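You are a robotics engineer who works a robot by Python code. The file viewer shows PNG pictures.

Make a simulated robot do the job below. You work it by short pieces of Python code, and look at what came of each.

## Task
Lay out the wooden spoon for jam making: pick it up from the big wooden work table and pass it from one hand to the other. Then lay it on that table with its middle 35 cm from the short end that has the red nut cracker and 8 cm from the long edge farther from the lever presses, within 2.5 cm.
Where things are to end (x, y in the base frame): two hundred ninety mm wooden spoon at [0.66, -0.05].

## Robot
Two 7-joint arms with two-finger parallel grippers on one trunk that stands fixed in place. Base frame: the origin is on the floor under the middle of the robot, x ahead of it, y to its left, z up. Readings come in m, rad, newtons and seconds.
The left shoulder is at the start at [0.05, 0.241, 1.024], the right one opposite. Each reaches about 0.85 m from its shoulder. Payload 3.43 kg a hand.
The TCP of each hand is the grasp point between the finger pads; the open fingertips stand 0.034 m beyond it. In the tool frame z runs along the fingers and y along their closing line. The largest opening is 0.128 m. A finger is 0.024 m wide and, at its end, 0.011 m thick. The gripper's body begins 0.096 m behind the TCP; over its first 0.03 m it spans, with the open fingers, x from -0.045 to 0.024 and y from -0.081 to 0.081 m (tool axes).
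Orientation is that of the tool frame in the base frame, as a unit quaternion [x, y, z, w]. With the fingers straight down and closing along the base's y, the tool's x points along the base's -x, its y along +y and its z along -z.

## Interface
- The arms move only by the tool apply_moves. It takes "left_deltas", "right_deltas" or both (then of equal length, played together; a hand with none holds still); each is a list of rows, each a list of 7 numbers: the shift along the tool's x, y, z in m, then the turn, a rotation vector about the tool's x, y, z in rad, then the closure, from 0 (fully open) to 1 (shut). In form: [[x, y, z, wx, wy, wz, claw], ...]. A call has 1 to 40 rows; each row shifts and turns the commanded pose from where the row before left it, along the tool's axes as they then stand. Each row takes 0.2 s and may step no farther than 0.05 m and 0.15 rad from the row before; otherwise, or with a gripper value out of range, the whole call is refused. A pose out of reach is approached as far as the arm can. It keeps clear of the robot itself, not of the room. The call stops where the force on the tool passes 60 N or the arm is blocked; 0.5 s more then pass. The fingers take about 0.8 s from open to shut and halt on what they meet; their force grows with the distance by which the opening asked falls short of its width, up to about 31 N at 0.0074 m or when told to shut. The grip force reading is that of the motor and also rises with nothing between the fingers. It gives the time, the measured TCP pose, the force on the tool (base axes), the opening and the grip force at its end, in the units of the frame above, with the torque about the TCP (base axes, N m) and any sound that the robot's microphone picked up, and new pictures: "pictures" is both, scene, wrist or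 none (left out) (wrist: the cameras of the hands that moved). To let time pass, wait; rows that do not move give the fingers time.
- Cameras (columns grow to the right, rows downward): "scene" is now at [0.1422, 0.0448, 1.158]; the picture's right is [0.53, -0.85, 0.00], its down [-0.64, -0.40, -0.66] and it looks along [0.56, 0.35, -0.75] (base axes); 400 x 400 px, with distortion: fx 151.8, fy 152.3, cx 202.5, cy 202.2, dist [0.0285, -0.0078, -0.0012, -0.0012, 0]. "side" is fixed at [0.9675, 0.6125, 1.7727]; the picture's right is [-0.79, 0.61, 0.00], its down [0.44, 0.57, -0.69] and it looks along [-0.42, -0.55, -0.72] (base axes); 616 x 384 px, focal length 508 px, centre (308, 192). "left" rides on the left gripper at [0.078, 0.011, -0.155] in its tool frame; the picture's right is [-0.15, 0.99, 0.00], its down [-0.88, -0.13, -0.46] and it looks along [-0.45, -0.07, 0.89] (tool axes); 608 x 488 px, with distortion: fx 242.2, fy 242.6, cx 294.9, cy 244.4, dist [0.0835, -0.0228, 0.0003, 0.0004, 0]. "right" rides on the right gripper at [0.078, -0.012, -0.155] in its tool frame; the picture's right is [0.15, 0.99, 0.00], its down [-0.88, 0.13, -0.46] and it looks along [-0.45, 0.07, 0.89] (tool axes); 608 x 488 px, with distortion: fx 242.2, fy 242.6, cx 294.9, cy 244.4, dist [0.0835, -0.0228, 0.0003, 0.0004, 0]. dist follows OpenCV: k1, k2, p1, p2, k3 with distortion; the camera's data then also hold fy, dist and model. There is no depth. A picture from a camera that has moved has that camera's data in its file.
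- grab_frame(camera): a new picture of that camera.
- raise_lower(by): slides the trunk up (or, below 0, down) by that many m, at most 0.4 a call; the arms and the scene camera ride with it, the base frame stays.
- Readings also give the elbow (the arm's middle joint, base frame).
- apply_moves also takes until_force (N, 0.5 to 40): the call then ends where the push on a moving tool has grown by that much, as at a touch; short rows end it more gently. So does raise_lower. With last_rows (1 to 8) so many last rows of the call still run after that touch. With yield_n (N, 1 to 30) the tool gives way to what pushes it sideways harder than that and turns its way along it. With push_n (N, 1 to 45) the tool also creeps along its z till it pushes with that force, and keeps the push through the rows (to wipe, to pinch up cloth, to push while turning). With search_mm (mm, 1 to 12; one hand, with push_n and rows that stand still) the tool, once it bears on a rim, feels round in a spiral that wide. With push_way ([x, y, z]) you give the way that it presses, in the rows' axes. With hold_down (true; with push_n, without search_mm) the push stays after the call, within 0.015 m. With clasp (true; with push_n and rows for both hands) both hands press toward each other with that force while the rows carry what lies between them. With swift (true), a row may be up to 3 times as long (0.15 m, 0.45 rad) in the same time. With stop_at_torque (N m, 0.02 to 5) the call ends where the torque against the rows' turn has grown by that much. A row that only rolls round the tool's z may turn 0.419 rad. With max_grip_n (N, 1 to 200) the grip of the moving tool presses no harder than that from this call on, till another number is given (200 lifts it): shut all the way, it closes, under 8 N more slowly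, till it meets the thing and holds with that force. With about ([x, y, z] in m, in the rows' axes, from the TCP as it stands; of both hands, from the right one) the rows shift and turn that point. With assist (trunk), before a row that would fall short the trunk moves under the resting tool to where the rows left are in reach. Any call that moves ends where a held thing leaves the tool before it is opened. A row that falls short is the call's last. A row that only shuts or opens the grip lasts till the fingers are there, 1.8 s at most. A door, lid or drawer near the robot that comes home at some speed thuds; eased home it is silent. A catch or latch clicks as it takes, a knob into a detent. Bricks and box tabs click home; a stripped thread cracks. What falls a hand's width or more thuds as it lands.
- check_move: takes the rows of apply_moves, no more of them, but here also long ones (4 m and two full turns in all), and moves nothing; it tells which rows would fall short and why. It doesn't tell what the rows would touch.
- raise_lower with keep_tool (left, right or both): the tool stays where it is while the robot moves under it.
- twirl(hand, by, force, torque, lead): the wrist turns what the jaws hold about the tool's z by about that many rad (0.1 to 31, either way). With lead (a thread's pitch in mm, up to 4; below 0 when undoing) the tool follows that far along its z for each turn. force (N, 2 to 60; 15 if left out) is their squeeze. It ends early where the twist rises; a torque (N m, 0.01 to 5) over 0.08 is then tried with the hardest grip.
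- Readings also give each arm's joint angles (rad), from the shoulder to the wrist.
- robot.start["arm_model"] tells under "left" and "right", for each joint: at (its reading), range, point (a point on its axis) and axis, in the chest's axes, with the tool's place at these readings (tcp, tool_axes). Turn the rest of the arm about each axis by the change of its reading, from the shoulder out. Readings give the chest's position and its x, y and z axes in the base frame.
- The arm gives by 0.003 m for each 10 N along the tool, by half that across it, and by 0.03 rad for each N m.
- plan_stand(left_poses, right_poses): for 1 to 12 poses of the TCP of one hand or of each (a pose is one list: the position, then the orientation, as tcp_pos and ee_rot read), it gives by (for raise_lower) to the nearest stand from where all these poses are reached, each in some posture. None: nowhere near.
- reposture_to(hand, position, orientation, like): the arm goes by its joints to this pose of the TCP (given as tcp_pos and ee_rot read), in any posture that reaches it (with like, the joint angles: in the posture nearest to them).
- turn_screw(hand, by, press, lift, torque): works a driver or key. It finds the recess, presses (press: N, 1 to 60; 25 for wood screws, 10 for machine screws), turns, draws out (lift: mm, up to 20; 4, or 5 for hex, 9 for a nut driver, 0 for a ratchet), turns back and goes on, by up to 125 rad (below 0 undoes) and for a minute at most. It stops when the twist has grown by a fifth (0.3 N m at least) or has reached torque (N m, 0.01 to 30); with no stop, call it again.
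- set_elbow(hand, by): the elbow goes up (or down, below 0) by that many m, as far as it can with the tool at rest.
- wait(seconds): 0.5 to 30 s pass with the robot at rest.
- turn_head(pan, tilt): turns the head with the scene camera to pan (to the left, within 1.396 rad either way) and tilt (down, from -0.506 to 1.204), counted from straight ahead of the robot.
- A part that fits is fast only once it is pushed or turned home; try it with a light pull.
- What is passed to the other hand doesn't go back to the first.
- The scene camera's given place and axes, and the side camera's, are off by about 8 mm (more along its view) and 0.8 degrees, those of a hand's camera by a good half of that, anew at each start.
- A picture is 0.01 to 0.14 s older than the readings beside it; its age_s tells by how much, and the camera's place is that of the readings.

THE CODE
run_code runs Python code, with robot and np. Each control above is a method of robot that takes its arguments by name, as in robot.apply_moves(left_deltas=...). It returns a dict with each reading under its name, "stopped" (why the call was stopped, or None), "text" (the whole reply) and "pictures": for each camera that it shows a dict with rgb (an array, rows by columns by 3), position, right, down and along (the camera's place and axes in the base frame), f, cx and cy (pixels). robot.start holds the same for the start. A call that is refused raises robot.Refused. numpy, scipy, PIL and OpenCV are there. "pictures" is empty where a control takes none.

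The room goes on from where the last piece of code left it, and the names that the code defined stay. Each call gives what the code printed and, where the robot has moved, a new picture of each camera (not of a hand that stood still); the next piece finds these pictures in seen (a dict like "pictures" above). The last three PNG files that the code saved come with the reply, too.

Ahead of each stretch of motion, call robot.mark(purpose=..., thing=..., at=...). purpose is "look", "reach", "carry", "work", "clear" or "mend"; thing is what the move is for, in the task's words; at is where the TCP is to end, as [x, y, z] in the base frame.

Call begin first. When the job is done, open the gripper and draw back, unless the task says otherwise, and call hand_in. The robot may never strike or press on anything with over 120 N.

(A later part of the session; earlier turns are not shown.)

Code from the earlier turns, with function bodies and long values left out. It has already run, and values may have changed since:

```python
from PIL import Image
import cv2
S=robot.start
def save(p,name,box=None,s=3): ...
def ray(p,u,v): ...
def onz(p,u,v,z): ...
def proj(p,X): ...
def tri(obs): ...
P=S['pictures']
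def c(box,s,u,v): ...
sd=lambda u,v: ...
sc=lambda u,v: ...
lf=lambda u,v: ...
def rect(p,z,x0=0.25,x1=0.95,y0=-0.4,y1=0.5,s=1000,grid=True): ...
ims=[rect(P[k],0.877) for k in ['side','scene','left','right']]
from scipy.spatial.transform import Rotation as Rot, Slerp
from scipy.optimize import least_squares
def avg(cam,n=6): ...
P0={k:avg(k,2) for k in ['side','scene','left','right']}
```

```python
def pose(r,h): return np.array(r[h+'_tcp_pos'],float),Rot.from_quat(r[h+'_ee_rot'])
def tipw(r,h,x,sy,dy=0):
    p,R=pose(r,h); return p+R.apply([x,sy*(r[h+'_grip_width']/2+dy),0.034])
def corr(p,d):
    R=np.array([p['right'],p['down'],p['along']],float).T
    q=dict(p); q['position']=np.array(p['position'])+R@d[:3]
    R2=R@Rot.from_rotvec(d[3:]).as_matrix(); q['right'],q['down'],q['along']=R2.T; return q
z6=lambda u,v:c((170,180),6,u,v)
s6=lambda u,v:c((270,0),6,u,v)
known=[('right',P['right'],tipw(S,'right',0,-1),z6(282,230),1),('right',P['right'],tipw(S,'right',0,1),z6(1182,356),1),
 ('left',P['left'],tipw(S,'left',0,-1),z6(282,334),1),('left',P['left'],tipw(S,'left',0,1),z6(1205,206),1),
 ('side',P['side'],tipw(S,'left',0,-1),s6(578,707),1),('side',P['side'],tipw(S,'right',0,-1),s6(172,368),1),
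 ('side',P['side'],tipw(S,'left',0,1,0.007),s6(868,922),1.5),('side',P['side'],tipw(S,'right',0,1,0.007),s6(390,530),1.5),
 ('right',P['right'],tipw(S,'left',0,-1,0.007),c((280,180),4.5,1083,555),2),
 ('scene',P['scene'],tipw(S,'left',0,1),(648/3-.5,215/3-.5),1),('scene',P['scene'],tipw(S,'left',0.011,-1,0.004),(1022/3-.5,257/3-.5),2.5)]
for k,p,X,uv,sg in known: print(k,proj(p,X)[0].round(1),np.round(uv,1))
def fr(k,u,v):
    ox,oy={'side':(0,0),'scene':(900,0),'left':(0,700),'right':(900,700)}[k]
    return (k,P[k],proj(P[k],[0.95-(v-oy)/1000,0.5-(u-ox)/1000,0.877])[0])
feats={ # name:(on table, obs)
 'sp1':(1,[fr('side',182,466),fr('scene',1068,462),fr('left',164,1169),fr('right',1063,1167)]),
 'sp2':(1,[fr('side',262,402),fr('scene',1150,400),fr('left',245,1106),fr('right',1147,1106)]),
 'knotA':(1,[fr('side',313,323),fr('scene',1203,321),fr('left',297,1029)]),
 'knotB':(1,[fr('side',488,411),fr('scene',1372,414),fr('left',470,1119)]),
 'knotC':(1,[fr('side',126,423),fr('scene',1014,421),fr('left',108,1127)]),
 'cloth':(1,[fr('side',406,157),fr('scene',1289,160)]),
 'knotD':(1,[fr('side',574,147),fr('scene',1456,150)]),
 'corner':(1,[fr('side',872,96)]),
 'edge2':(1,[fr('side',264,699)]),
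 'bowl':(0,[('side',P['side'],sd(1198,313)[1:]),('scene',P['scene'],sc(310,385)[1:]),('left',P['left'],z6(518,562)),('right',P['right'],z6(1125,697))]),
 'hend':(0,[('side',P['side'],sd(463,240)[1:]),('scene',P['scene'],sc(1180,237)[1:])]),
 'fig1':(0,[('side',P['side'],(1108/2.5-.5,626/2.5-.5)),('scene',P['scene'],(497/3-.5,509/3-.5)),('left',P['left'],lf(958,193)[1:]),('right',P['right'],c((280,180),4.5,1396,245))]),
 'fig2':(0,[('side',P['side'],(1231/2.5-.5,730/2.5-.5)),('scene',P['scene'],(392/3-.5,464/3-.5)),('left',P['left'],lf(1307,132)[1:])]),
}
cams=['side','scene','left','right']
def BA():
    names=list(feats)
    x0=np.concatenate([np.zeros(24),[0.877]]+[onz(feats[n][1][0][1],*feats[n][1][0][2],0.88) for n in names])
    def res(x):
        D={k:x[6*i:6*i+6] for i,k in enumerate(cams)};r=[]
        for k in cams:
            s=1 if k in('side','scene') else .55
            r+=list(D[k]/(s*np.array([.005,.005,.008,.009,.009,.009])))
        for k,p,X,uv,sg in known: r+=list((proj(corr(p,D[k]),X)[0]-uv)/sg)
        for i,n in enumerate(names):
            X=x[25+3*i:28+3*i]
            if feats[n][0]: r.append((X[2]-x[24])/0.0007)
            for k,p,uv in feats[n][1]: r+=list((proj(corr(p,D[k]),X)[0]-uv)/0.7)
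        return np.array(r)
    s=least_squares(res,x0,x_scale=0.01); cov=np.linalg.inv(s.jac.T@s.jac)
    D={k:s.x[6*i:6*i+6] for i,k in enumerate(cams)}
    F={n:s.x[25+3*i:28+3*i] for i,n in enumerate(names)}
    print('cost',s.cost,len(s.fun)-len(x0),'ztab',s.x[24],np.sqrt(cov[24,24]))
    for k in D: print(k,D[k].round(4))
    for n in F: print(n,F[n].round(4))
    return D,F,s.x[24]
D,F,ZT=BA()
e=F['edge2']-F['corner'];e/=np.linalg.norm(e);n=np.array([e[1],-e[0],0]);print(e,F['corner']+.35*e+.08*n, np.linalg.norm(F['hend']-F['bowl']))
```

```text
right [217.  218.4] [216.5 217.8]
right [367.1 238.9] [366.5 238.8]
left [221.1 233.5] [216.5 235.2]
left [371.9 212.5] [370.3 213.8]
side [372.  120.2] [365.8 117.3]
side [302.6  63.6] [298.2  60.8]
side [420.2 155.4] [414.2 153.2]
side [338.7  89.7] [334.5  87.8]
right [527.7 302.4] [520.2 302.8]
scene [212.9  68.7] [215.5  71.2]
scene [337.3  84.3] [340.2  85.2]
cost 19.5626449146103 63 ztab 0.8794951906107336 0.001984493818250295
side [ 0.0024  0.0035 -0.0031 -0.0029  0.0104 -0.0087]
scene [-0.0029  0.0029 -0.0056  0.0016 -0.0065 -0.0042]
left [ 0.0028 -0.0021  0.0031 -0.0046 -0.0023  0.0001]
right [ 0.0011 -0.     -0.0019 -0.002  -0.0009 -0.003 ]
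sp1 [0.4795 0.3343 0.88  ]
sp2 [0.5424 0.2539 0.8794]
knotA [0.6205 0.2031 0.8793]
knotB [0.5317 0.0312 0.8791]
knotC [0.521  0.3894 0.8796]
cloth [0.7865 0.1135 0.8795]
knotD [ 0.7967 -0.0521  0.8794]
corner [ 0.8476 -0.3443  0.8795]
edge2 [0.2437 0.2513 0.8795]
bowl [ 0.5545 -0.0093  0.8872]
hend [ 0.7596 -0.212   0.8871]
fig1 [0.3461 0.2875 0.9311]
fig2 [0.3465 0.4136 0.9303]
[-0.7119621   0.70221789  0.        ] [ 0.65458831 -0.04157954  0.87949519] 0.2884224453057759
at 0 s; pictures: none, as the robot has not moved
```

```python
R0=Rot.from_quat([0,1,0,0])
def ori(psi,al=0,be=0): return Rot.from_euler('z',psi,degrees=True)*Rot.from_euler('x',be,degrees=True)*Rot.from_euler('y',-al,degrees=True)*R0
def rows_from(start,poses,claws):
    p,R=start;out=[]
    for (q,Q),cl in zip(poses,claws):
        out.append([float(v) for v in list(R.inv().apply(q-p))+list((R.inv()*Q).as_rotvec())+[cl]]);p,R=q,Q
    return out
def tcp(G,R,d=0.030): return (np.array(G)-R.apply([0,0,d]),R)
B=F['bowl'].copy();B[2]=0.885;ax=F['hend']-F['bowl'];ax[2]=0;ax/=np.linalg.norm(ax);psi=np.degrees(np.arctan2(ax[1],ax[0]));print(psi)
GOAL=np.array([0.658,-0.047,0.885])
up=np.array([0,0,1.])
for s,al in [(0.08,0),(0.08,10),(0.13,10),(0.13,15),(0.15,15),(0.15,20),(0.17,20),(0.17,25),(0.2,30)]:
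    g=tcp(B+s*ax,ori(psi,al)); pre=(g[0]-g[1].apply([0,0,0.06]),g[1])
    r=robot.check_move(right_deltas=rows_from(pose(S,'right'),[pre,g],[.6,.6]))
    print('R',s,al,r['text'])
for s,al in [(0.06,10),(0.06,15),(0.06,20),(0.09,15),(0.09,20),(0.06,40)]:
    g=tcp(GOAL+(s-0.13)*ax,ori(psi,al)); pre=(g[0]-g[1].apply([0,0,0.06]),g[1])
    r=robot.check_move(left_deltas=rows_from(pose(S,'left'),[pre,g],[.6,.6]))
    print('L',s,al,r['text'])
print(r.keys())
```

```text
-44.671939495595765
R 0.08 0 right hand would fall short: row 1 (row 1: the arm is stretched; short by 0.007 m and 0.017 rad; another posture of the arm reaches the last pose; with assist the robot looks for a place from which the rows are in reach)
R 0.08 10 every row is in reach
R 0.13 10 every row is in reach
R 0.13 15 every row is in reach
R 0.15 15 every row is in reach
R 0.15 20 every row is in reach
R 0.17 20 every row is in reach
R 0.17 25 every row is in reach
R 0.2 30 every row is in reach
L 0.06 10 every row is in reach
L 0.06 15 every row is in reach
L 0.06 20 every row is in reach
L 0.09 15 every row is in reach
L 0.09 20 every row is in reach
L 0.06 40 every row is in reach
dict_keys(['stopped', 'text', 'every row is in reach', 'pictures'])
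at 0 s; pictures: scene, side
```

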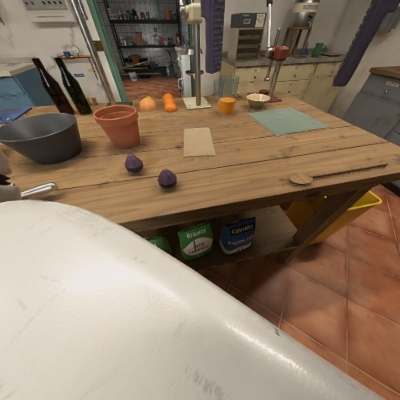

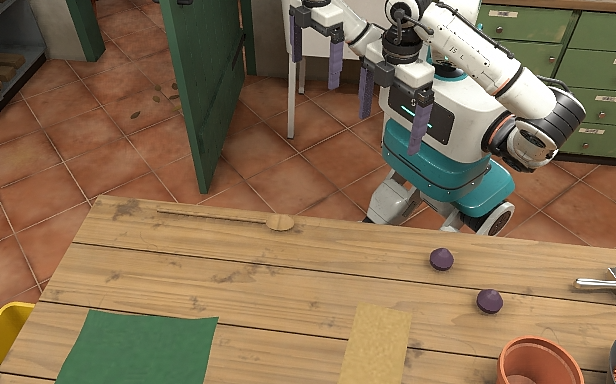

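```python
def wristd(h,g):
    w=g[0]-g[1].apply([0,0,0.236]); return round(float(np.linalg.norm(w-np.array([0.051,0.241 if h=='left' else -0.241,1.0225]))),3)
for s,al in [(0.15,10),(0.16,15),(0.17,15),(0.18,15),(0.18,20),(0.19,20),(0.2,20),(0.2,25),(0.22,25)]:
    g=tcp(B+s*ax,ori(psi,al)); pre=(g[0]-g[1].apply([0,0,0.04]),g[1])
    r=robot.check_move(right_deltas=rows_from(pose(S,'right'),[pre,g],[.6,.6]))
    print('R',s,al,wristd('right',pre),wristd('right',g),r['text'][:120])
def dirv(ps): return np.array([np.cos(np.radians(ps)),np.sin(np.radians(ps)),0])
def seqV2(sr,ar,sl,al,ph,H):
    H=np.array(H);u=dirv(ph)
    g=tcp(B+sr*ax,ori(psi,ar)); pre=(g[0]-g[1].apply([0,0,0.04]),g[1])
    hr=tcp(H,ori(ph,ar)); hl=tcp(H+(sl-sr)*u,ori(ph,al)); prel=(hl[0]-hl[1].apply([0,0,0.07]),hl[1])
    away=(hr[0]+0.06*up+0.12*u+np.array([-0.05,-0.05,0]),hr[1])
    pl=tcp(GOAL+(sl-0.13)*ax,ori(psi,al)); ppl=(pl[0]+0.04*up,pl[1])
    L0=pose(S,'left')
    r=robot.check_move(right_deltas=rows_from(pose(S,'right'),[pre,g,pre,hr,hr,away,away,away],[.6,1,1,1,1,.6,.6,.6]),
        left_deltas=rows_from(L0,[L0,L0,L0,prel,hl,hl,ppl,pl],[0,0,0,.6,.6,1,1,1]))
    print('V2',sr,ar,sl,al,ph,H,r['text'])
for a in [(0.17,20,0.05,35,-60,[0.52,-0.10,0.98]),(0.17,20,0.05,25,-60,[0.52,-0.10,0.98]),(0.17,20,0.05,20,-60,[0.52,-0.10,0.98]),(0.15,15,0.05,15,-60,[0.52,-0.10,0.98]),(0.15,15,0.05,25,-60,[0.52,-0.10,0.98]),(0.15,15,0.05,35,-60,[0.52,-0.10,0.98]),(0.15,15,0.05,35,-80,[0.48,-0.08,0.98])]:
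    seqV2(*a)
def seqV1(sr,ar,sl,al,ph,H):
    H=np.array(H);u=dirv(ph)
    g=tcp(B+sr*ax,ori(psi,ar)); pre=(g[0]-g[1].apply([0,0,0.04]),g[1])
    hr=tcp(H,ori(ph,ar)); hl=tcp(H+(sl-sr)*u,ori(ph-180,al)); prel=(hl[0]-hl[1].apply([0,0,0.07]),hl[1])
    away=(hr[0]+0.06*up+np.array([-0.05,-0.15,0]),ori(0,0))
    pl=tcp(GOAL-(sl-0.13)*ax,ori(psi,al)); ppl=(pl[0]+0.04*up,pl[1])
    L0=pose(S,'left')
    r=robot.check_move(right_deltas=rows_from(pose(S,'right'),[pre,g,pre,hr,hr,away,away,away],[.6,1,1,1,1,.6,.6,.6]),
        left_deltas=rows_from(L0,[L0,L0,L0,prel,hl,hl,ppl,pl],[0,0,0,.6,.6,1,1,1]))
    print('V1',sr,ar,sl,al,ph,H,r['text'])
for a in [(0.08,10,0.17,20,45,[0.42,-0.03,0.98]),(0.08,10,0.17,20,30,[0.42,-0.03,0.98]),(0.08,10,0.17,20,60,[0.42,-0.03,0.98])]: seqV1(*a)
```

```text
R 0.15 10 0.617 0.612 right hand would fall short: row 1 (row 1: the arm is stretched; short by 0.008 m and 0.017 rad; another posture of the 
R 0.16 15 0.609 0.604 every row is in reach
R 0.17 15 0.613 0.609 every row is in reach
R 0.18 15 0.618 0.614 right hand would fall short: row 1 (row 1: the arm is stretched; short by 0.008 m and 0.017 rad; the last pose is in rea
R 0.18 20 0.604 0.602 every row is in reach
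R 0.19 20 0.609 0.607 every row is in reach
R 0.2 20 0.613 0.612 every row is in reach
R 0.2 25 0.599 0.6 every row is in reach
R 0.22 25 0.609 0.61 every row is in reach
V2 0.17 20 0.05 35 -60 [ 0.52 -0.1   0.98] every row is in reach
V2 0.17 20 0.05 25 -60 [ 0.52 -0.1   0.98] every row is in reach
V2 0.17 20 0.05 20 -60 [ 0.52 -0.1   0.98] every row is in reach
V2 0.15 15 0.05 15 -60 [ 0.52 -0.1   0.98] every row is in reach
V2 0.15 15 0.05 25 -60 [ 0.52 -0.1   0.98] every row is in reach
V2 0.15 15 0.05 35 -60 [ 0.52 -0.1   0.98] every row is in reach
V2 0.15 15 0.05 35 -80 [ 0.48 -0.08  0.98] every row is in reach
V1 0.08 10 0.17 20 45 [ 0.42 -0.03  0.98] every row is in reach
V1 0.08 10 0.17 20 30 [ 0.42 -0.03  0.98] left hand would fall short: row 4, 5 (row 4: joint 5, 6 at its end (1 is at the shoulder); short by 0.03 m and 0.384 rad; another posture of the arm reaches the last pose; with assist the robot looks for a place from which the rows are in reach)
V1 0.08 10 0.17 20 60 [ 0.42 -0.03  0.98] every row is in reach
at 0 s; pictures: scene, side
```

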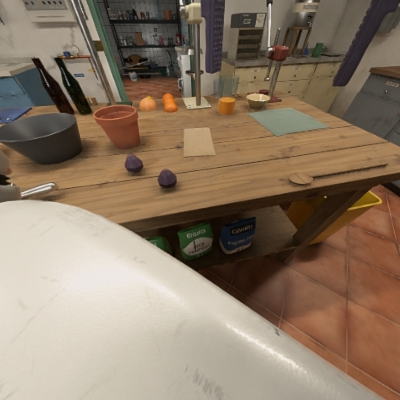

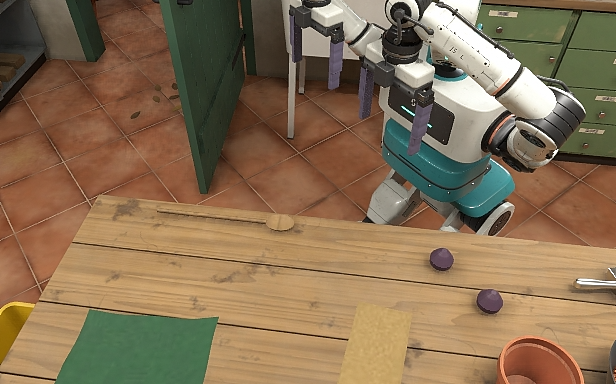

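```python
for H in ([0.45,0.02,0.96],[0.48,0.04,0.96],[0.50,0.04,0.95]):
    for ph in (45,55,65,75,90):
        seqV1(0.08,8,0.18,15,ph,H)
for s,al in [(0.08,8),(0.08,10),(0.075,8),(0.07,6)]:
    g=tcp(B+s*ax,ori(psi,al)); pre=(g[0]-g[1].apply([0,0,0.06]),g[1]);print(s,al,wristd('right',pre),wristd('right',g))
for s,al in [(0.18,12),(0.18,15),(0.19,12),(0.19,15),(0.17,18)]:
    g=tcp(GOAL-(s-0.13)*ax,ori(psi,al)); pre=(g[0]-g[1].apply([0,0,0.03]),g[1]);print(s,al,wristd('left',pre),wristd('left',g))
print('door',onz(P['side'],204,193,0))
```

```text
V1 0.08 8 0.18 15 45 [0.45 0.02 0.96] every row is in reach
V1 0.08 8 0.18 15 55 [0.45 0.02 0.96] every row is in reach
V1 0.08 8 0.18 15 65 [0.45 0.02 0.96] every row is in reach
V1 0.08 8 0.18 15 75 [0.45 0.02 0.96] right hand would fall short: row 4, 5 (row 4: joint 6, 7 at its end (1 is at the shoulder); short by 0.012 m and 0.157 rad; another posture of the arm reaches the last pose; with assist the robot looks for a place from which the rows are in reach)
V1 0.08 8 0.18 15 90 [0.45 0.02 0.96] right hand would fall short: row 4, 5, 6 (row 4: joint 7 at its end (1 is at the shoulder); short by 0.037 m and 0.489 rad; another posture of the arm reaches the last pose; with assist the robot looks for a place from which the rows are in reach)
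V1 0.08 8 0.18 15 45 [0.48 0.04 0.96] left hand would fall short: row 4 (row 4: joint 6 at its end (1 is at the shoulder); short by 0.018 m and 0.175 rad; another posture of the arm reaches the last pose; with assist the robot looks for a place from which the rows are in reach)
V1 0.08 8 0.18 15 55 [0.48 0.04 0.96] every row is in reach
V1 0.08 8 0.18 15 65 [0.48 0.04 0.96] right hand would fall short: row 4, 5 (row 4: joint 7 at its end (1 is at the shoulder); short by 0.004 m and 0.052 rad; another posture of the arm reaches the last pose; with assist the robot looks for a place from which the rows are in reach)
V1 0.08 8 0.18 15 75 [0.48 0.04 0.96] right hand would fall short: row 4, 5, 6 (row 4: joint 7 at its end (1 is at the shoulder); short by 0.021 m and 0.279 rad; another posture of the arm reaches the last pose; with assist the robot looks for a place from which the rows are in reach)
V1 0.08 8 0.18 15 90 [0.48 0.04 0.96] right hand would fall short: row 4, 5, 6 (row 4: joint 7 at its end (1 is at the shoulder); short by 0.042 m and 0.593 rad; another posture of the arm reaches the last pose; with assist the robot looks for a place from which the rows are in reach)
V1 0.08 8 0.18 15 45 [0.5  0.04 0.95] left hand would fall short: row 4, 5 (row 4: joint 6 at its end (1 is at the shoulder); short by 0.033 m and 0.279 rad; another posture of the arm reaches the last pose; with assist the robot looks for a place from which the rows are in reach)
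V1 0.08 8 0.18 15 55 [0.5  0.04 0.95] left hand would fall short: row 4 (row 4: joint 6 at its end (1 is at the shoulder); short by 0.004 m and 0.035 rad; another posture of the arm reaches the last pose; with assist the robot looks for a place from which the rows are in reach)
V1 0.08 8 0.18 15 65 [0.5  0.04 0.95] right hand would fall short: row 4, 5 (row 4: joint 7 at its end (1 is at the shoulder); short by 0.01 m and 0.14 rad; another posture of the arm reaches the last pose; with assist the robot looks for a place from which the rows are in reach)
V1 0.08 8 0.18 15 75 [0.5  0.04 0.95] right hand would fall short: row 4, 5, 6 (row 4: joint 7 at its end (1 is at the shoulder); short by 0.024 m and 0.349 rad; another posture of the arm reaches the last pose; with assist the robot looks for a place from which the rows are in reach)
V1 0.08 8 0.18 15 90 [0.5  0.04 0.95] right hand would fall short: row 4, 5, 6 (row 4: joint 7 at its end (1 is at the shoulder); short by 0.04 m and 0.663 rad; another posture of the arm reaches the last pose; with assist the robot looks for a place from which the rows are in reach)
0.08 8 0.597 0.585
0.08 10 0.592 0.581
0.075 8 0.595 0.583
0.07 6 0.598 0.584
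0.18 12 0.588 0.586
0.18 15 0.573 0.574
0.19 12 0.579 0.577
0.19 15 0.565 0.565
0.17 18 0.568 0.57
door [ 0.33553438 -1.03587245  0.        ]
at 0 s; pictures: scene, side
```

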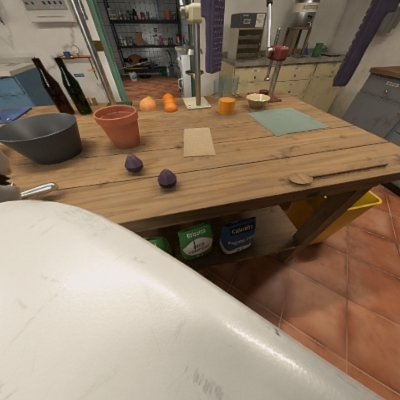

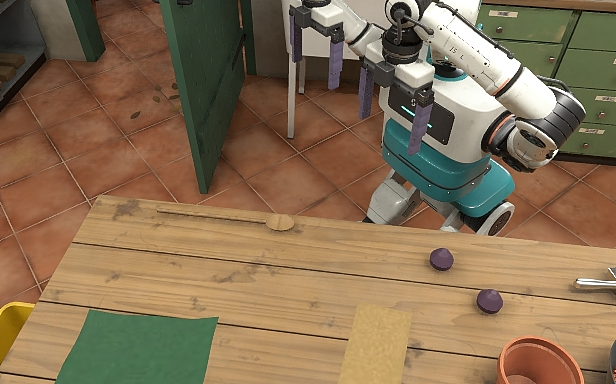

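```python
from math import comb
def ss(t): t=np.clip(t,0,1); return t*t*(3-2*t)
def bez(ctrl,t):
    n=len(ctrl)-1; return sum(comb(n,i)*t**i*(1-t)**(n-i)*np.array(q,float) for i,q in enumerate(ctrl))
def path(a,b,n,via=(),rot=(0,1),tw=(0,1)):
    dv=(a[1].inv()*b[1]).as_rotvec();out=[]
    for i in range(1,n+1):
        t=i/n
        out.append((bez([a[0],*via,b[0]],ss((t-tw[0])/(tw[1]-tw[0]))),a[1]*Rot.from_rotvec(dv*ss((t-rot[0])/(rot[1]-rot[0])))))
    return out
def lim(rows):
    r=np.array(rows);return np.linalg.norm(r[:,:3],axis=1).max().round(4),np.linalg.norm(r[:,3:6],axis=1).max().round(4)
def show(r): print(r['text'])
SR,AR=0.08,8
Rg=ori(psi,AR); g=tcp(B+SR*ax,Rg,0.032); zt=Rg.apply([0,0,1])
pre=(g[0]-0.055*zt,Rg)
st=pose(S,'right');n=15
pp=path(st,pre,n,via=[pre[0]-0.07*zt],rot=(0,0.9))
rows=rows_from(st,pp,[0.68*ss((i+1)/(n-3)) for i in range(n)])
print(lim(rows),pre[0]);ck=robot.check_move(right_deltas=rows);print(ck['text'])
if 'every row' in ck['text']:
    robot.mark(purpose='reach',thing='wooden spoon',at=[float(v) for v in g[0]])
    r1=robot.apply_moves(right_deltas=rows,pictures='both');show(r1)
    P1={k:avg(k,2) for k in cams}
    save(P1['right'],'a.png',(150,40,450,340),4)
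```

```text
(np.float64(0.042), np.float64(0.0877)) [ 0.60281353 -0.05700321  0.97115332]
every row is in reach
clock: 3.4
left_tcp_pos: [0.3598, 0.1005, 1.1566]
left_ee_rot: [-0.001, 1.0, -0.001, 0.0]
left_contact_force: [-0.3, 0.0, 0.2]
left_wrist_torque: [0.01, 0.0, -0.01]
left_grip_width: 0.1282
left_finger_force: 0.0
left_joint angles: [2.463, 0.372, -1.595, 1.339, 2.363, -2.011, 1.145]
left_elbow: [0.2389, 0.3336, 1.2534]
right_tcp_pos: [0.6037, -0.0569, 0.9711]
right_ee_rot: [0.379, 0.923, -0.025, 0.063]
right_contact_force: [0.1, 0.1, 0.3]
right_wrist_torque: [0.01, -0.02, 0.02]
right_grip_width: 0.0426
right_finger_force: 0.0
right_joint angles: [2.04, -0.108, -2.059, 0.567, -1.016, 1.676, -1.775]
right_elbow: [0.3283, -0.1927, 1.1552]
right joints allow a turn about the tool's z of: [4.887, -1.222]
trunk travel left (down, up): [-0.195, 0.206]
chest position: [0.001, -0.0002, 1.0223]
chest axes: [[1.0, 0.0, -0.0001], [0.0, 1.0, -0.0001], [0.0001, 0.0001, 1.0]]
head pan, tilt: [0.555, 0.852]
at 3 s; pictures: scene, right, side, a.png
```

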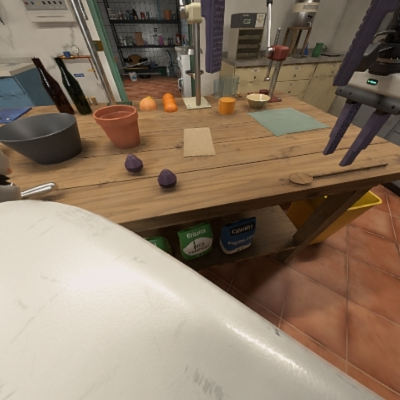

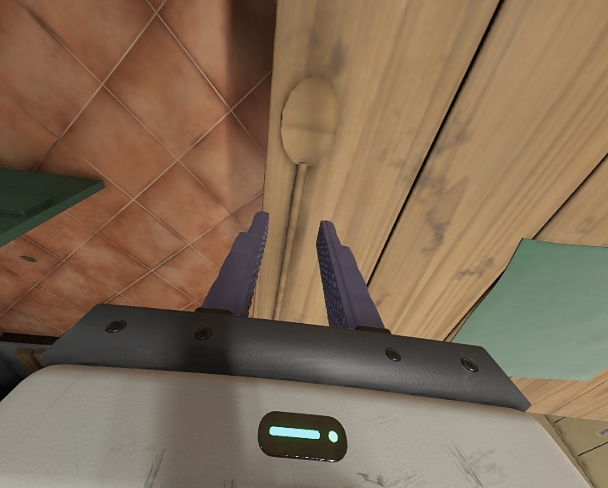

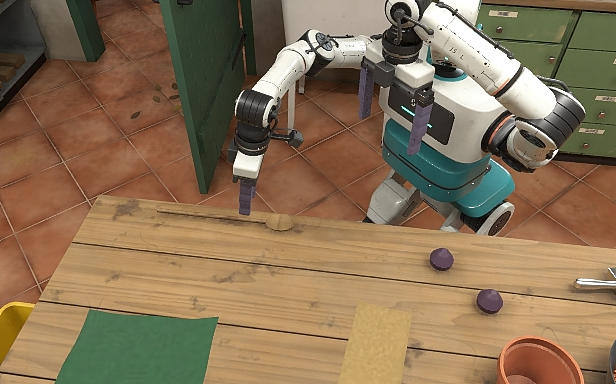

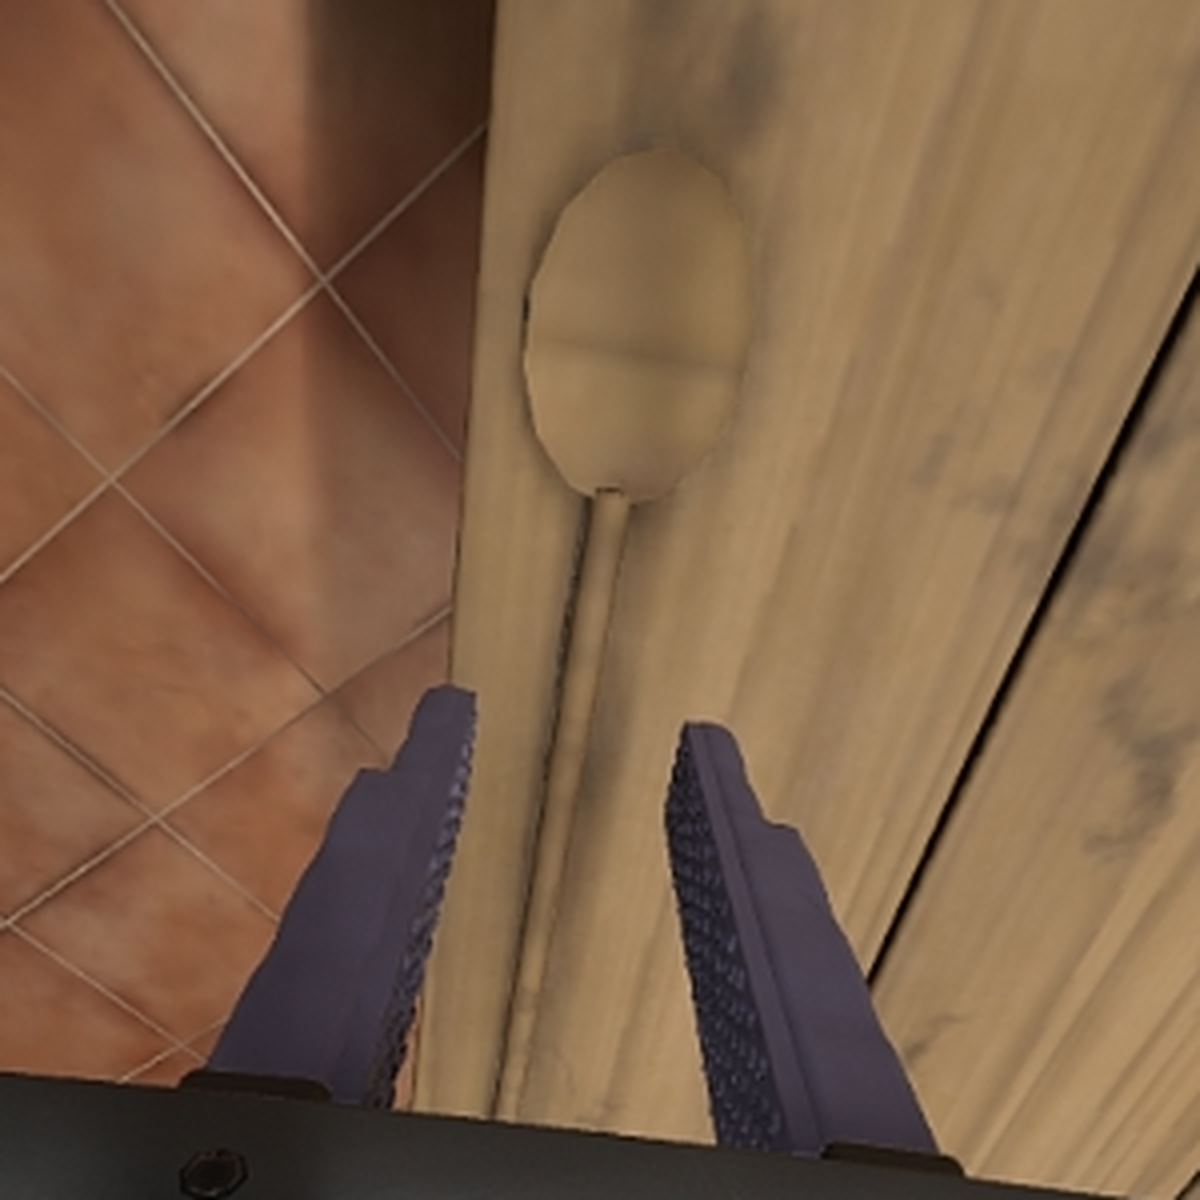

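```python
r4=lambda u,v:c((150,40),4,u,v)
pr=P1['right']
known+= [('right',pr,tipw(r1,'right',0.0115,-1),r4(476,693),1),('right',pr,tipw(r1,'right',0,1),r4(674,768),1)]
feats['cloth'][1].append(('right',pr,(522.3,238)))
feats['knotB'][1].append(('right',pr,r4(752,85)))
feats['bowl'][1].append(('right',pr,r4(637,340)))
feats['knotD'][1].append(('right',pr,r4(935,1035)))
feats['neck']=(0,[('right',pr,r4(609,490)),('left',P['left'],z6(469,616))])
for nme in ['cloth','knotB','bowl','knotD']: print(nme,proj(corr(pr,D['right']),F[nme]).round(1),feats[nme][1][-1][2])
D,F,ZT=BA()
q=corr(pr,D['right'])
for z in (0.884,0.887):
    a=onz(q,*r4(607,510),z);b=onz(q,*r4(508,1110),z);m=onz(q,*r4(567,760),z)
    print(a,m,b,np.degrees(np.arctan2(*(b-a)[1::-1])))
print('width',np.linalg.norm(onz(q,*r4(587,520),.885)-onz(q,*r4(625,526),.885)))
im=[rect(corr(p,D[k]),0.885,0.48,0.8,-0.25,0.07,2500) for k,p in [('right',pr),('side',P0['side'])]]
Image.fromarray(np.hstack(im)).save('a.png')
save(P1['side'],'b.png',(140,80,340,250),6)
```

```text
cloth [[524.2 233.5]] (522.3, 238)
knotB [[335.9  53.7]] (337.5, 60.75)
bowl [[308.5 120.1]] (308.75, 124.5)
knotD [[381.9 297.6]] (383.25, 298.25)
cost 36.185040075670194 76 ztab 0.8776172231272398 0.0016287222905300032
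side [ 0.0007  0.0025 -0.0111 -0.0054  0.0104 -0.0074]
scene [-0.0029  0.0033 -0.0057  0.002  -0.0067 -0.0051]
left [ 0.0024 -0.0024  0.0027 -0.0073 -0.0002  0.0005]
right [ 0.0026 -0.0021 -0.0027 -0.0053 -0.0044 -0.0012]
sp1 [0.4815 0.3364 0.878 ]
sp2 [0.5448 0.2555 0.8775]
knotA [0.6237 0.2043 0.8775]
knotB [0.5354 0.0317 0.8772]
knotC [0.5235 0.3921 0.8777]
cloth [0.7921 0.1125 0.8777]
knotD [ 0.8009 -0.0516  0.8776]
corner [ 0.8521 -0.3474  0.8776]
edge2 [0.2446 0.2535 0.8776]
bowl [ 0.5569 -0.0094  0.8854]
hend [ 0.7637 -0.2135  0.8857]
fig1 [0.347  0.2893 0.9292]
fig2 [0.3475 0.4164 0.9282]
neck [ 0.5798 -0.0331  0.8812]
[ 0.58257725 -0.03565207  0.884     ] [ 0.63289115 -0.08539883  0.884     ] [ 0.74208231 -0.19472933  0.884     ] -44.92306286903744
[ 0.58180942 -0.03508649  0.887     ] [ 0.63147648 -0.08419371  0.887     ] [ 0.73926389 -0.19211866  0.887     ] -44.92306286903745
width 0.009236901521549466
at 3 s; pictures: a.png, b.png
```

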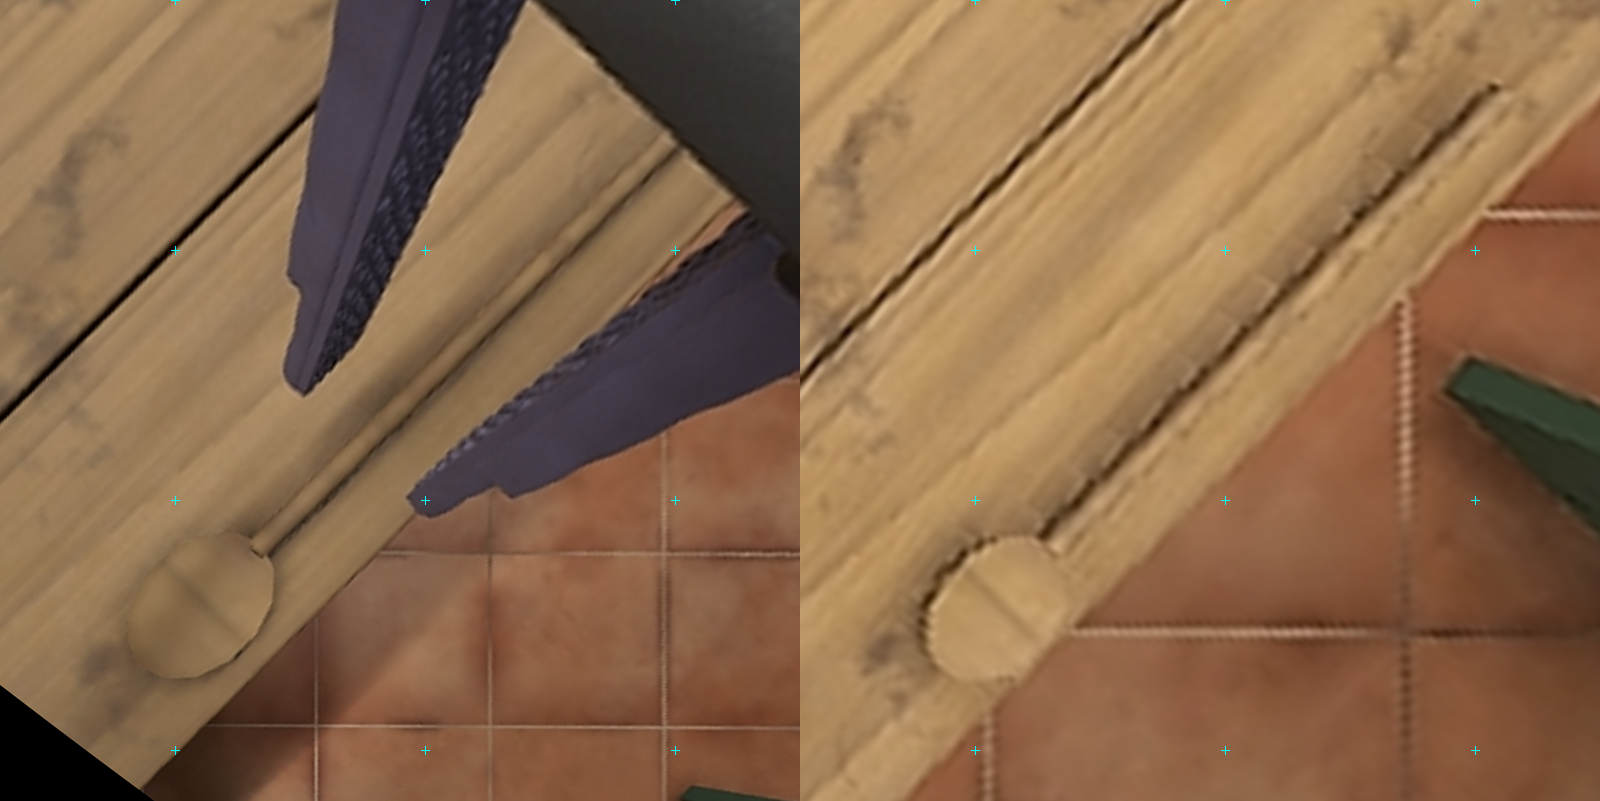

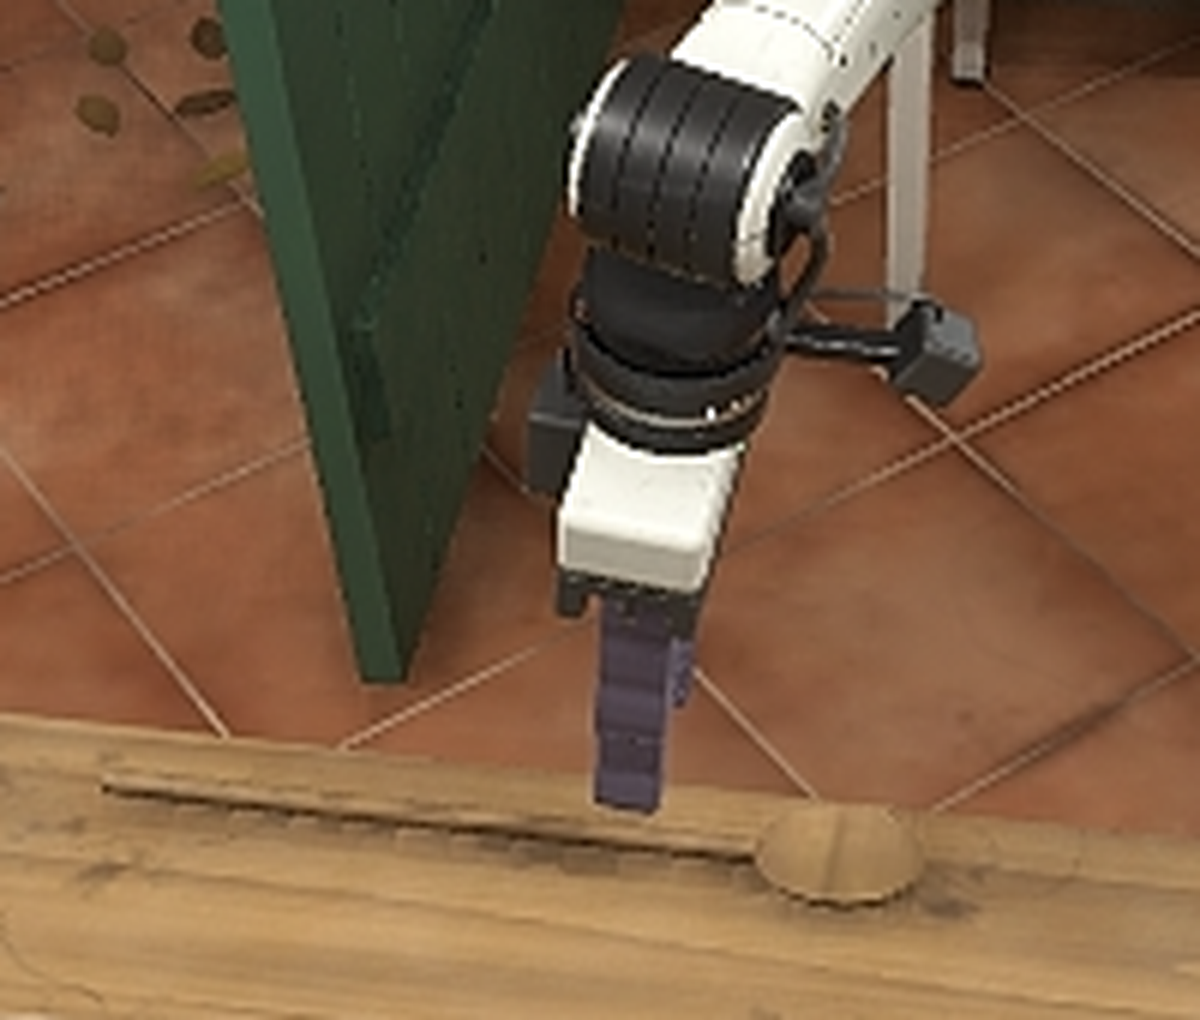

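```python
psi=-44.9;ax=dirv(psi);Rg=ori(psi,AR);zt=Rg.apply([0,0,1])
G=np.array([0.6133,-0.0662,0.8825])
g=tcp(G,Rg,0.031)
near=(np.array([g[0][0],g[0][1],0.885+0.0353]),Rg)
st=pose(r1,'right');n=6
rows=rows_from(st,path(st,near,n),np.linspace(0.69,0.76,n))
robot.mark(purpose='reach',thing='wooden spoon',at=[float(v) for v in g[0]])
r2=robot.apply_moves(right_deltas=rows)
print(r2['right_tcp_pos'],near[0],r2['right_contact_force'],r2['stopped'])
if abs(r2['right_contact_force'][2])<2.5:
    dn=list(Rg.inv().apply([0,0,-0.0012]))
    r3=robot.apply_moves(right_deltas=[dn+[0,0,0,0.76]]*12,until_force=2.5,pictures='both');show(r3)
    P2={k:avg(k,2) for k in cams}
    save(P2['right'],'a.png',(150,40,450,340),4)
    save(P2['side'],'b.png',(140,130,340,250),6)
```

```text
[0.6089, -0.0628, 0.9264] [ 0.61024396 -0.06315461  0.9203    ] [-0.5, 0.9, 9.0] None
at 5 s; pictures: scene, right, side
```

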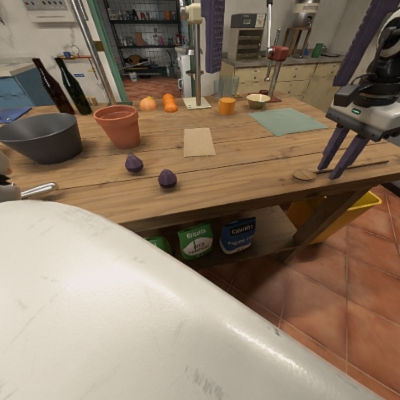

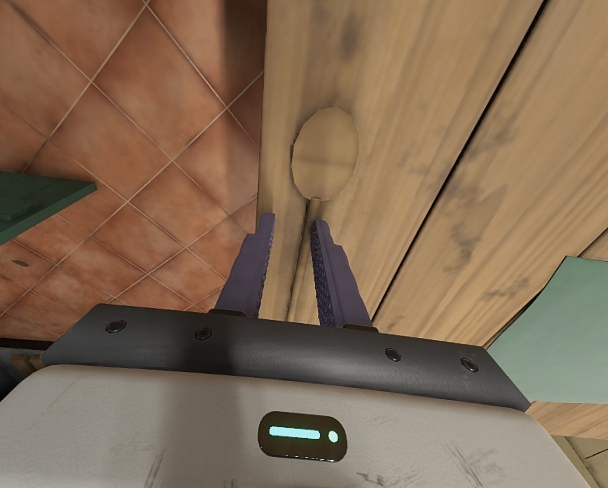

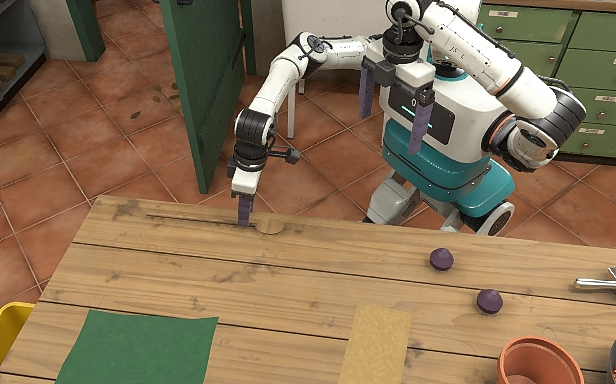

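```python
show(r2)
P2={k:avg(k,2) for k in cams}
save(P2['right'],'a.png',(170,80,430,340),4.5)
save(P2['side'],'b.png',(130,150,330,260),6)
im=[rect(corr(p,D[k]),0.885,0.50,0.82,-0.25,0.07,2500) for k,p in [('right',P2['right']),('side',P2['side'])]]
Image.fromarray(np.hstack(im)).save('c.png')
```

```text
clock: 4.8
left_tcp_pos: [0.3585, 0.1, 1.1571]
left_ee_rot: [-0.001, 1.0, -0.001, 0.001]
left_contact_force: [-0.2, -0.1, -0.2]
left_wrist_torque: [-0.03, 0.01, 0.01]
left_grip_width: 0.1282
left_finger_force: 0.0
left_joint angles: [2.461, 0.374, -1.595, 1.34, 2.363, -2.011, 1.145]
left_elbow: [0.2389, 0.3336, 1.2534]
right_tcp_pos: [0.6089, -0.0628, 0.9264]
right_ee_rot: [0.383, 0.921, -0.026, 0.066]
right_contact_force: [-0.5, 0.9, 9.0]
right_wrist_torque: [0.2, -0.06, 0.01]
right_grip_width: 0.0323
right_finger_force: 0.1
right_joint angles: [1.993, -0.049, -2.073, 0.702, -1.051, 1.564, -1.71]
right_elbow: [0.3378, -0.2088, 1.138]
right joints allow a turn about the tool's z of: [4.712, -1.222]
trunk travel left (down, up): [-0.195, 0.206]
chest position: [-0.0008, 0.0005, 1.0243]
chest axes: [[1.0, 0.0, 0.0012], [0.0, 1.0, -0.0002], [-0.0012, 0.0002, 1.0]]
head pan, tilt: [0.555, 0.852]
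at 5 s; pictures: a.png, b.png, c.png
```

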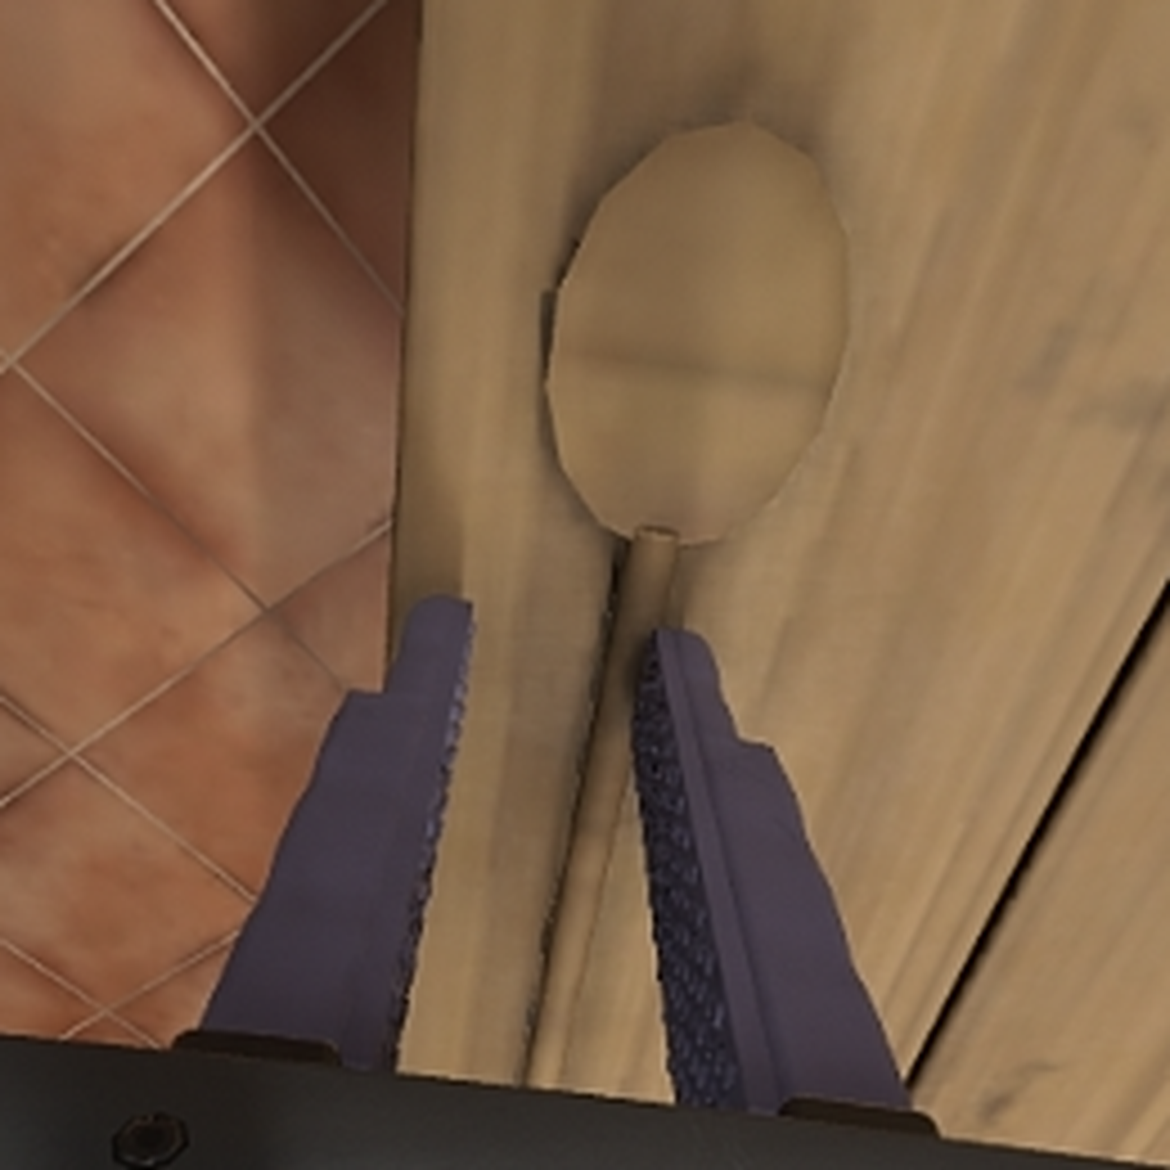

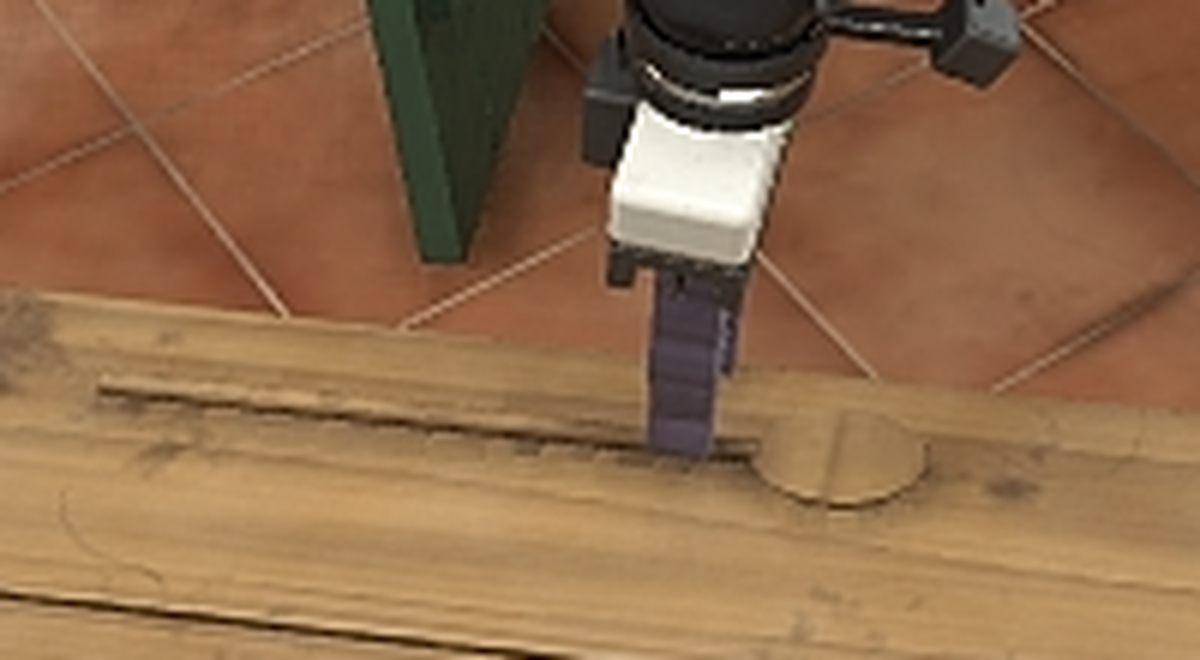

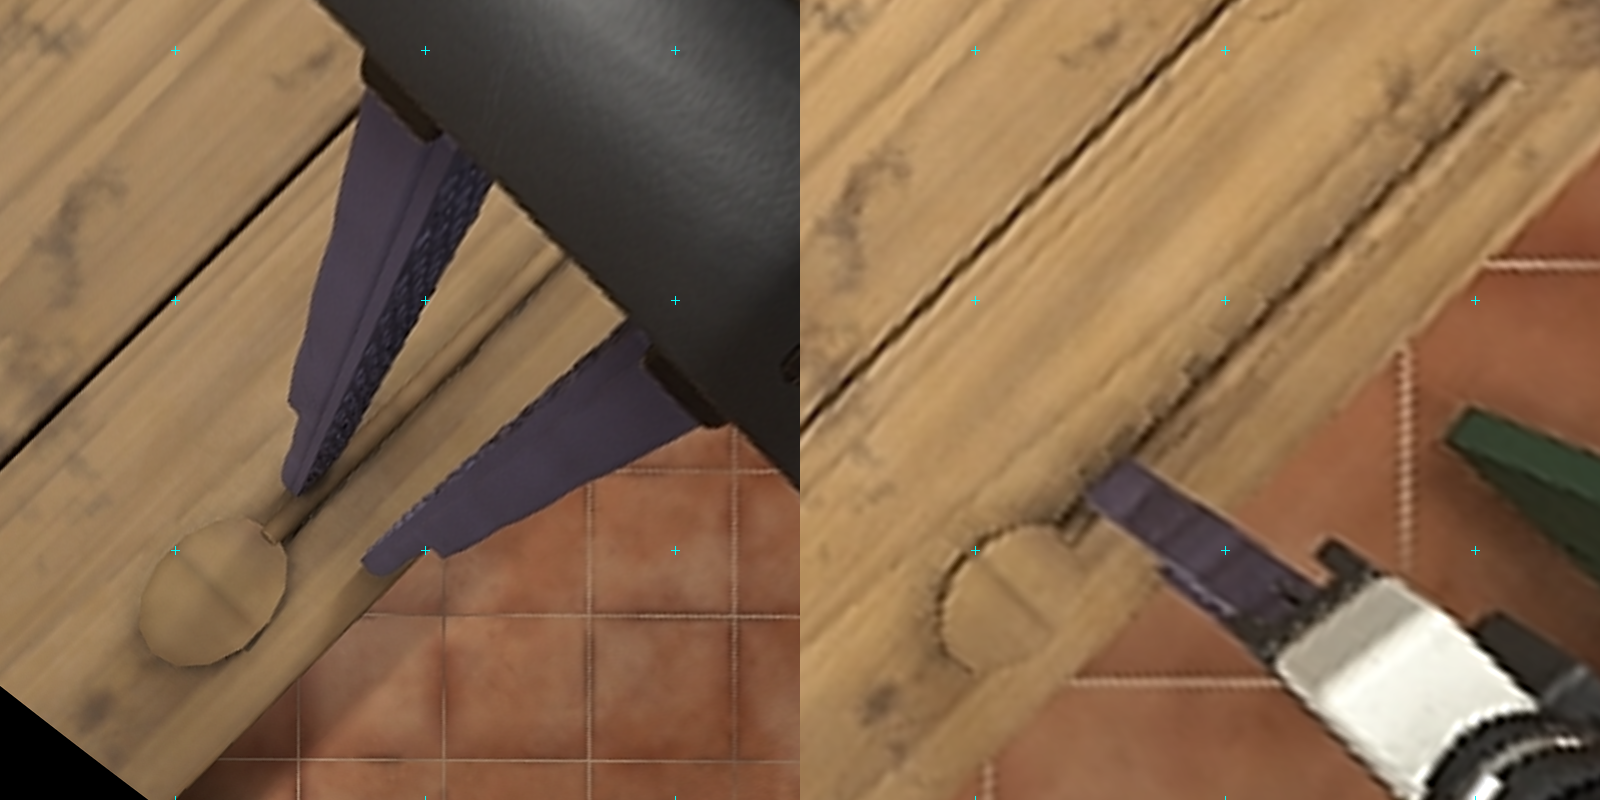

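```python
q=corr(P2['right'],D['right']);r45=lambda u,v:c((170,80),4.5,u,v)
a=onz(q,*r45(654,545),0.886);b=onz(q,*r45(541,1080),0.886);Bn=onz(q,*r45(694,352),0.887)
psi=float(np.degrees(np.arctan2(*(b-a)[1::-1])));print(a,b,Bn,psi)
ax=dirv(psi);Rg=ori(psi,AR)
SR=0.063
G=a+ax*(SR-(a-Bn)@ax);g=tcp(G,Rg,0.031);print(G,g[0],wristd('right',g))
st=near
end=(np.array([g[0][0],g[0][1],0.929]),Rg)
pp=path(st,end,5,via=[st[0]+0.016*up,end[0]+0.006*up])
rows=rows_from(st,pp,[0.76,0.76,0.72,0.7,0.7])
ck=robot.check_move(right_deltas=rows+[list(Rg.inv().apply([0,0,-0.016]))+[0,0,0,0.7]]);print(ck['text'],[p[0].round(4) for p in pp])
if 'every row' in ck['text']:
    robot.mark(purpose='mend',thing='wooden spoon',at=[float(v) for v in g[0]])
    r3=robot.apply_moves(right_deltas=rows,pictures='wrist');show(r3)
    P3={k:avg(k,2) for k in cams}
    save(P3['right'],'a.png',(170,80,430,340),4.5)
```

```text
[ 0.60623712 -0.03876579  0.886     ] [ 0.71727768 -0.15030572  0.886     ] [ 0.58127461 -0.01418116  0.887     ] -45.12854500974166
[ 0.62596735 -0.05858475  0.886     ] [ 0.62292349 -0.0555272   0.91669831] 0.601
every row is in reach [array([ 0.6106, -0.0629,  0.9247]), array([ 0.6139, -0.061 ,  0.9313]), array([ 0.6193, -0.0577,  0.933 ]), array([ 0.6225, -0.0558,  0.9307]), array([ 0.6229, -0.0555,  0.929 ])]
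clock: 6.0
left_tcp_pos: [0.3591, 0.0997, 1.1595]
left_ee_rot: [-0.001, 1.0, 0.0, 0.0]
left_contact_force: [-0.2, -0.5, -0.3]
left_wrist_torque: [-0.01, 0.02, -0.01]
left_grip_width: 0.1282
left_finger_force: 0.0
left_joint angles: [2.463, 0.372, -1.595, 1.339, 2.363, -2.011, 1.145]
left_elbow: [0.2389, 0.3336, 1.2534]
right_tcp_pos: [0.6208, -0.0562, 0.9297]
right_ee_rot: [0.382, 0.921, -0.026, 0.065]
right_contact_force: [-1.1, 0.2, 0.4]
right_wrist_torque: [-0.02, 0.01, -0.02]
right_grip_width: 0.0383
right_finger_force: 0.1
right_joint angles: [1.941, -0.148, -2.072, 0.473, -1.056, 1.63, -1.808]
right_elbow: [0.3375, -0.177, 1.122]
right joints allow a turn about the tool's z of: [4.887, -1.222]
trunk travel left (down, up): [-0.195, 0.206]
chest position: [0.0007, 0.0004, 1.0227]
chest axes: [[1.0, 0.0, -0.0001], [0.0, 1.0, -0.0001], [0.0001, 0.0001, 1.0]]
head pan, tilt: [0.555, 0.852]
at 6 s; pictures: scene, right, side, a.png
```

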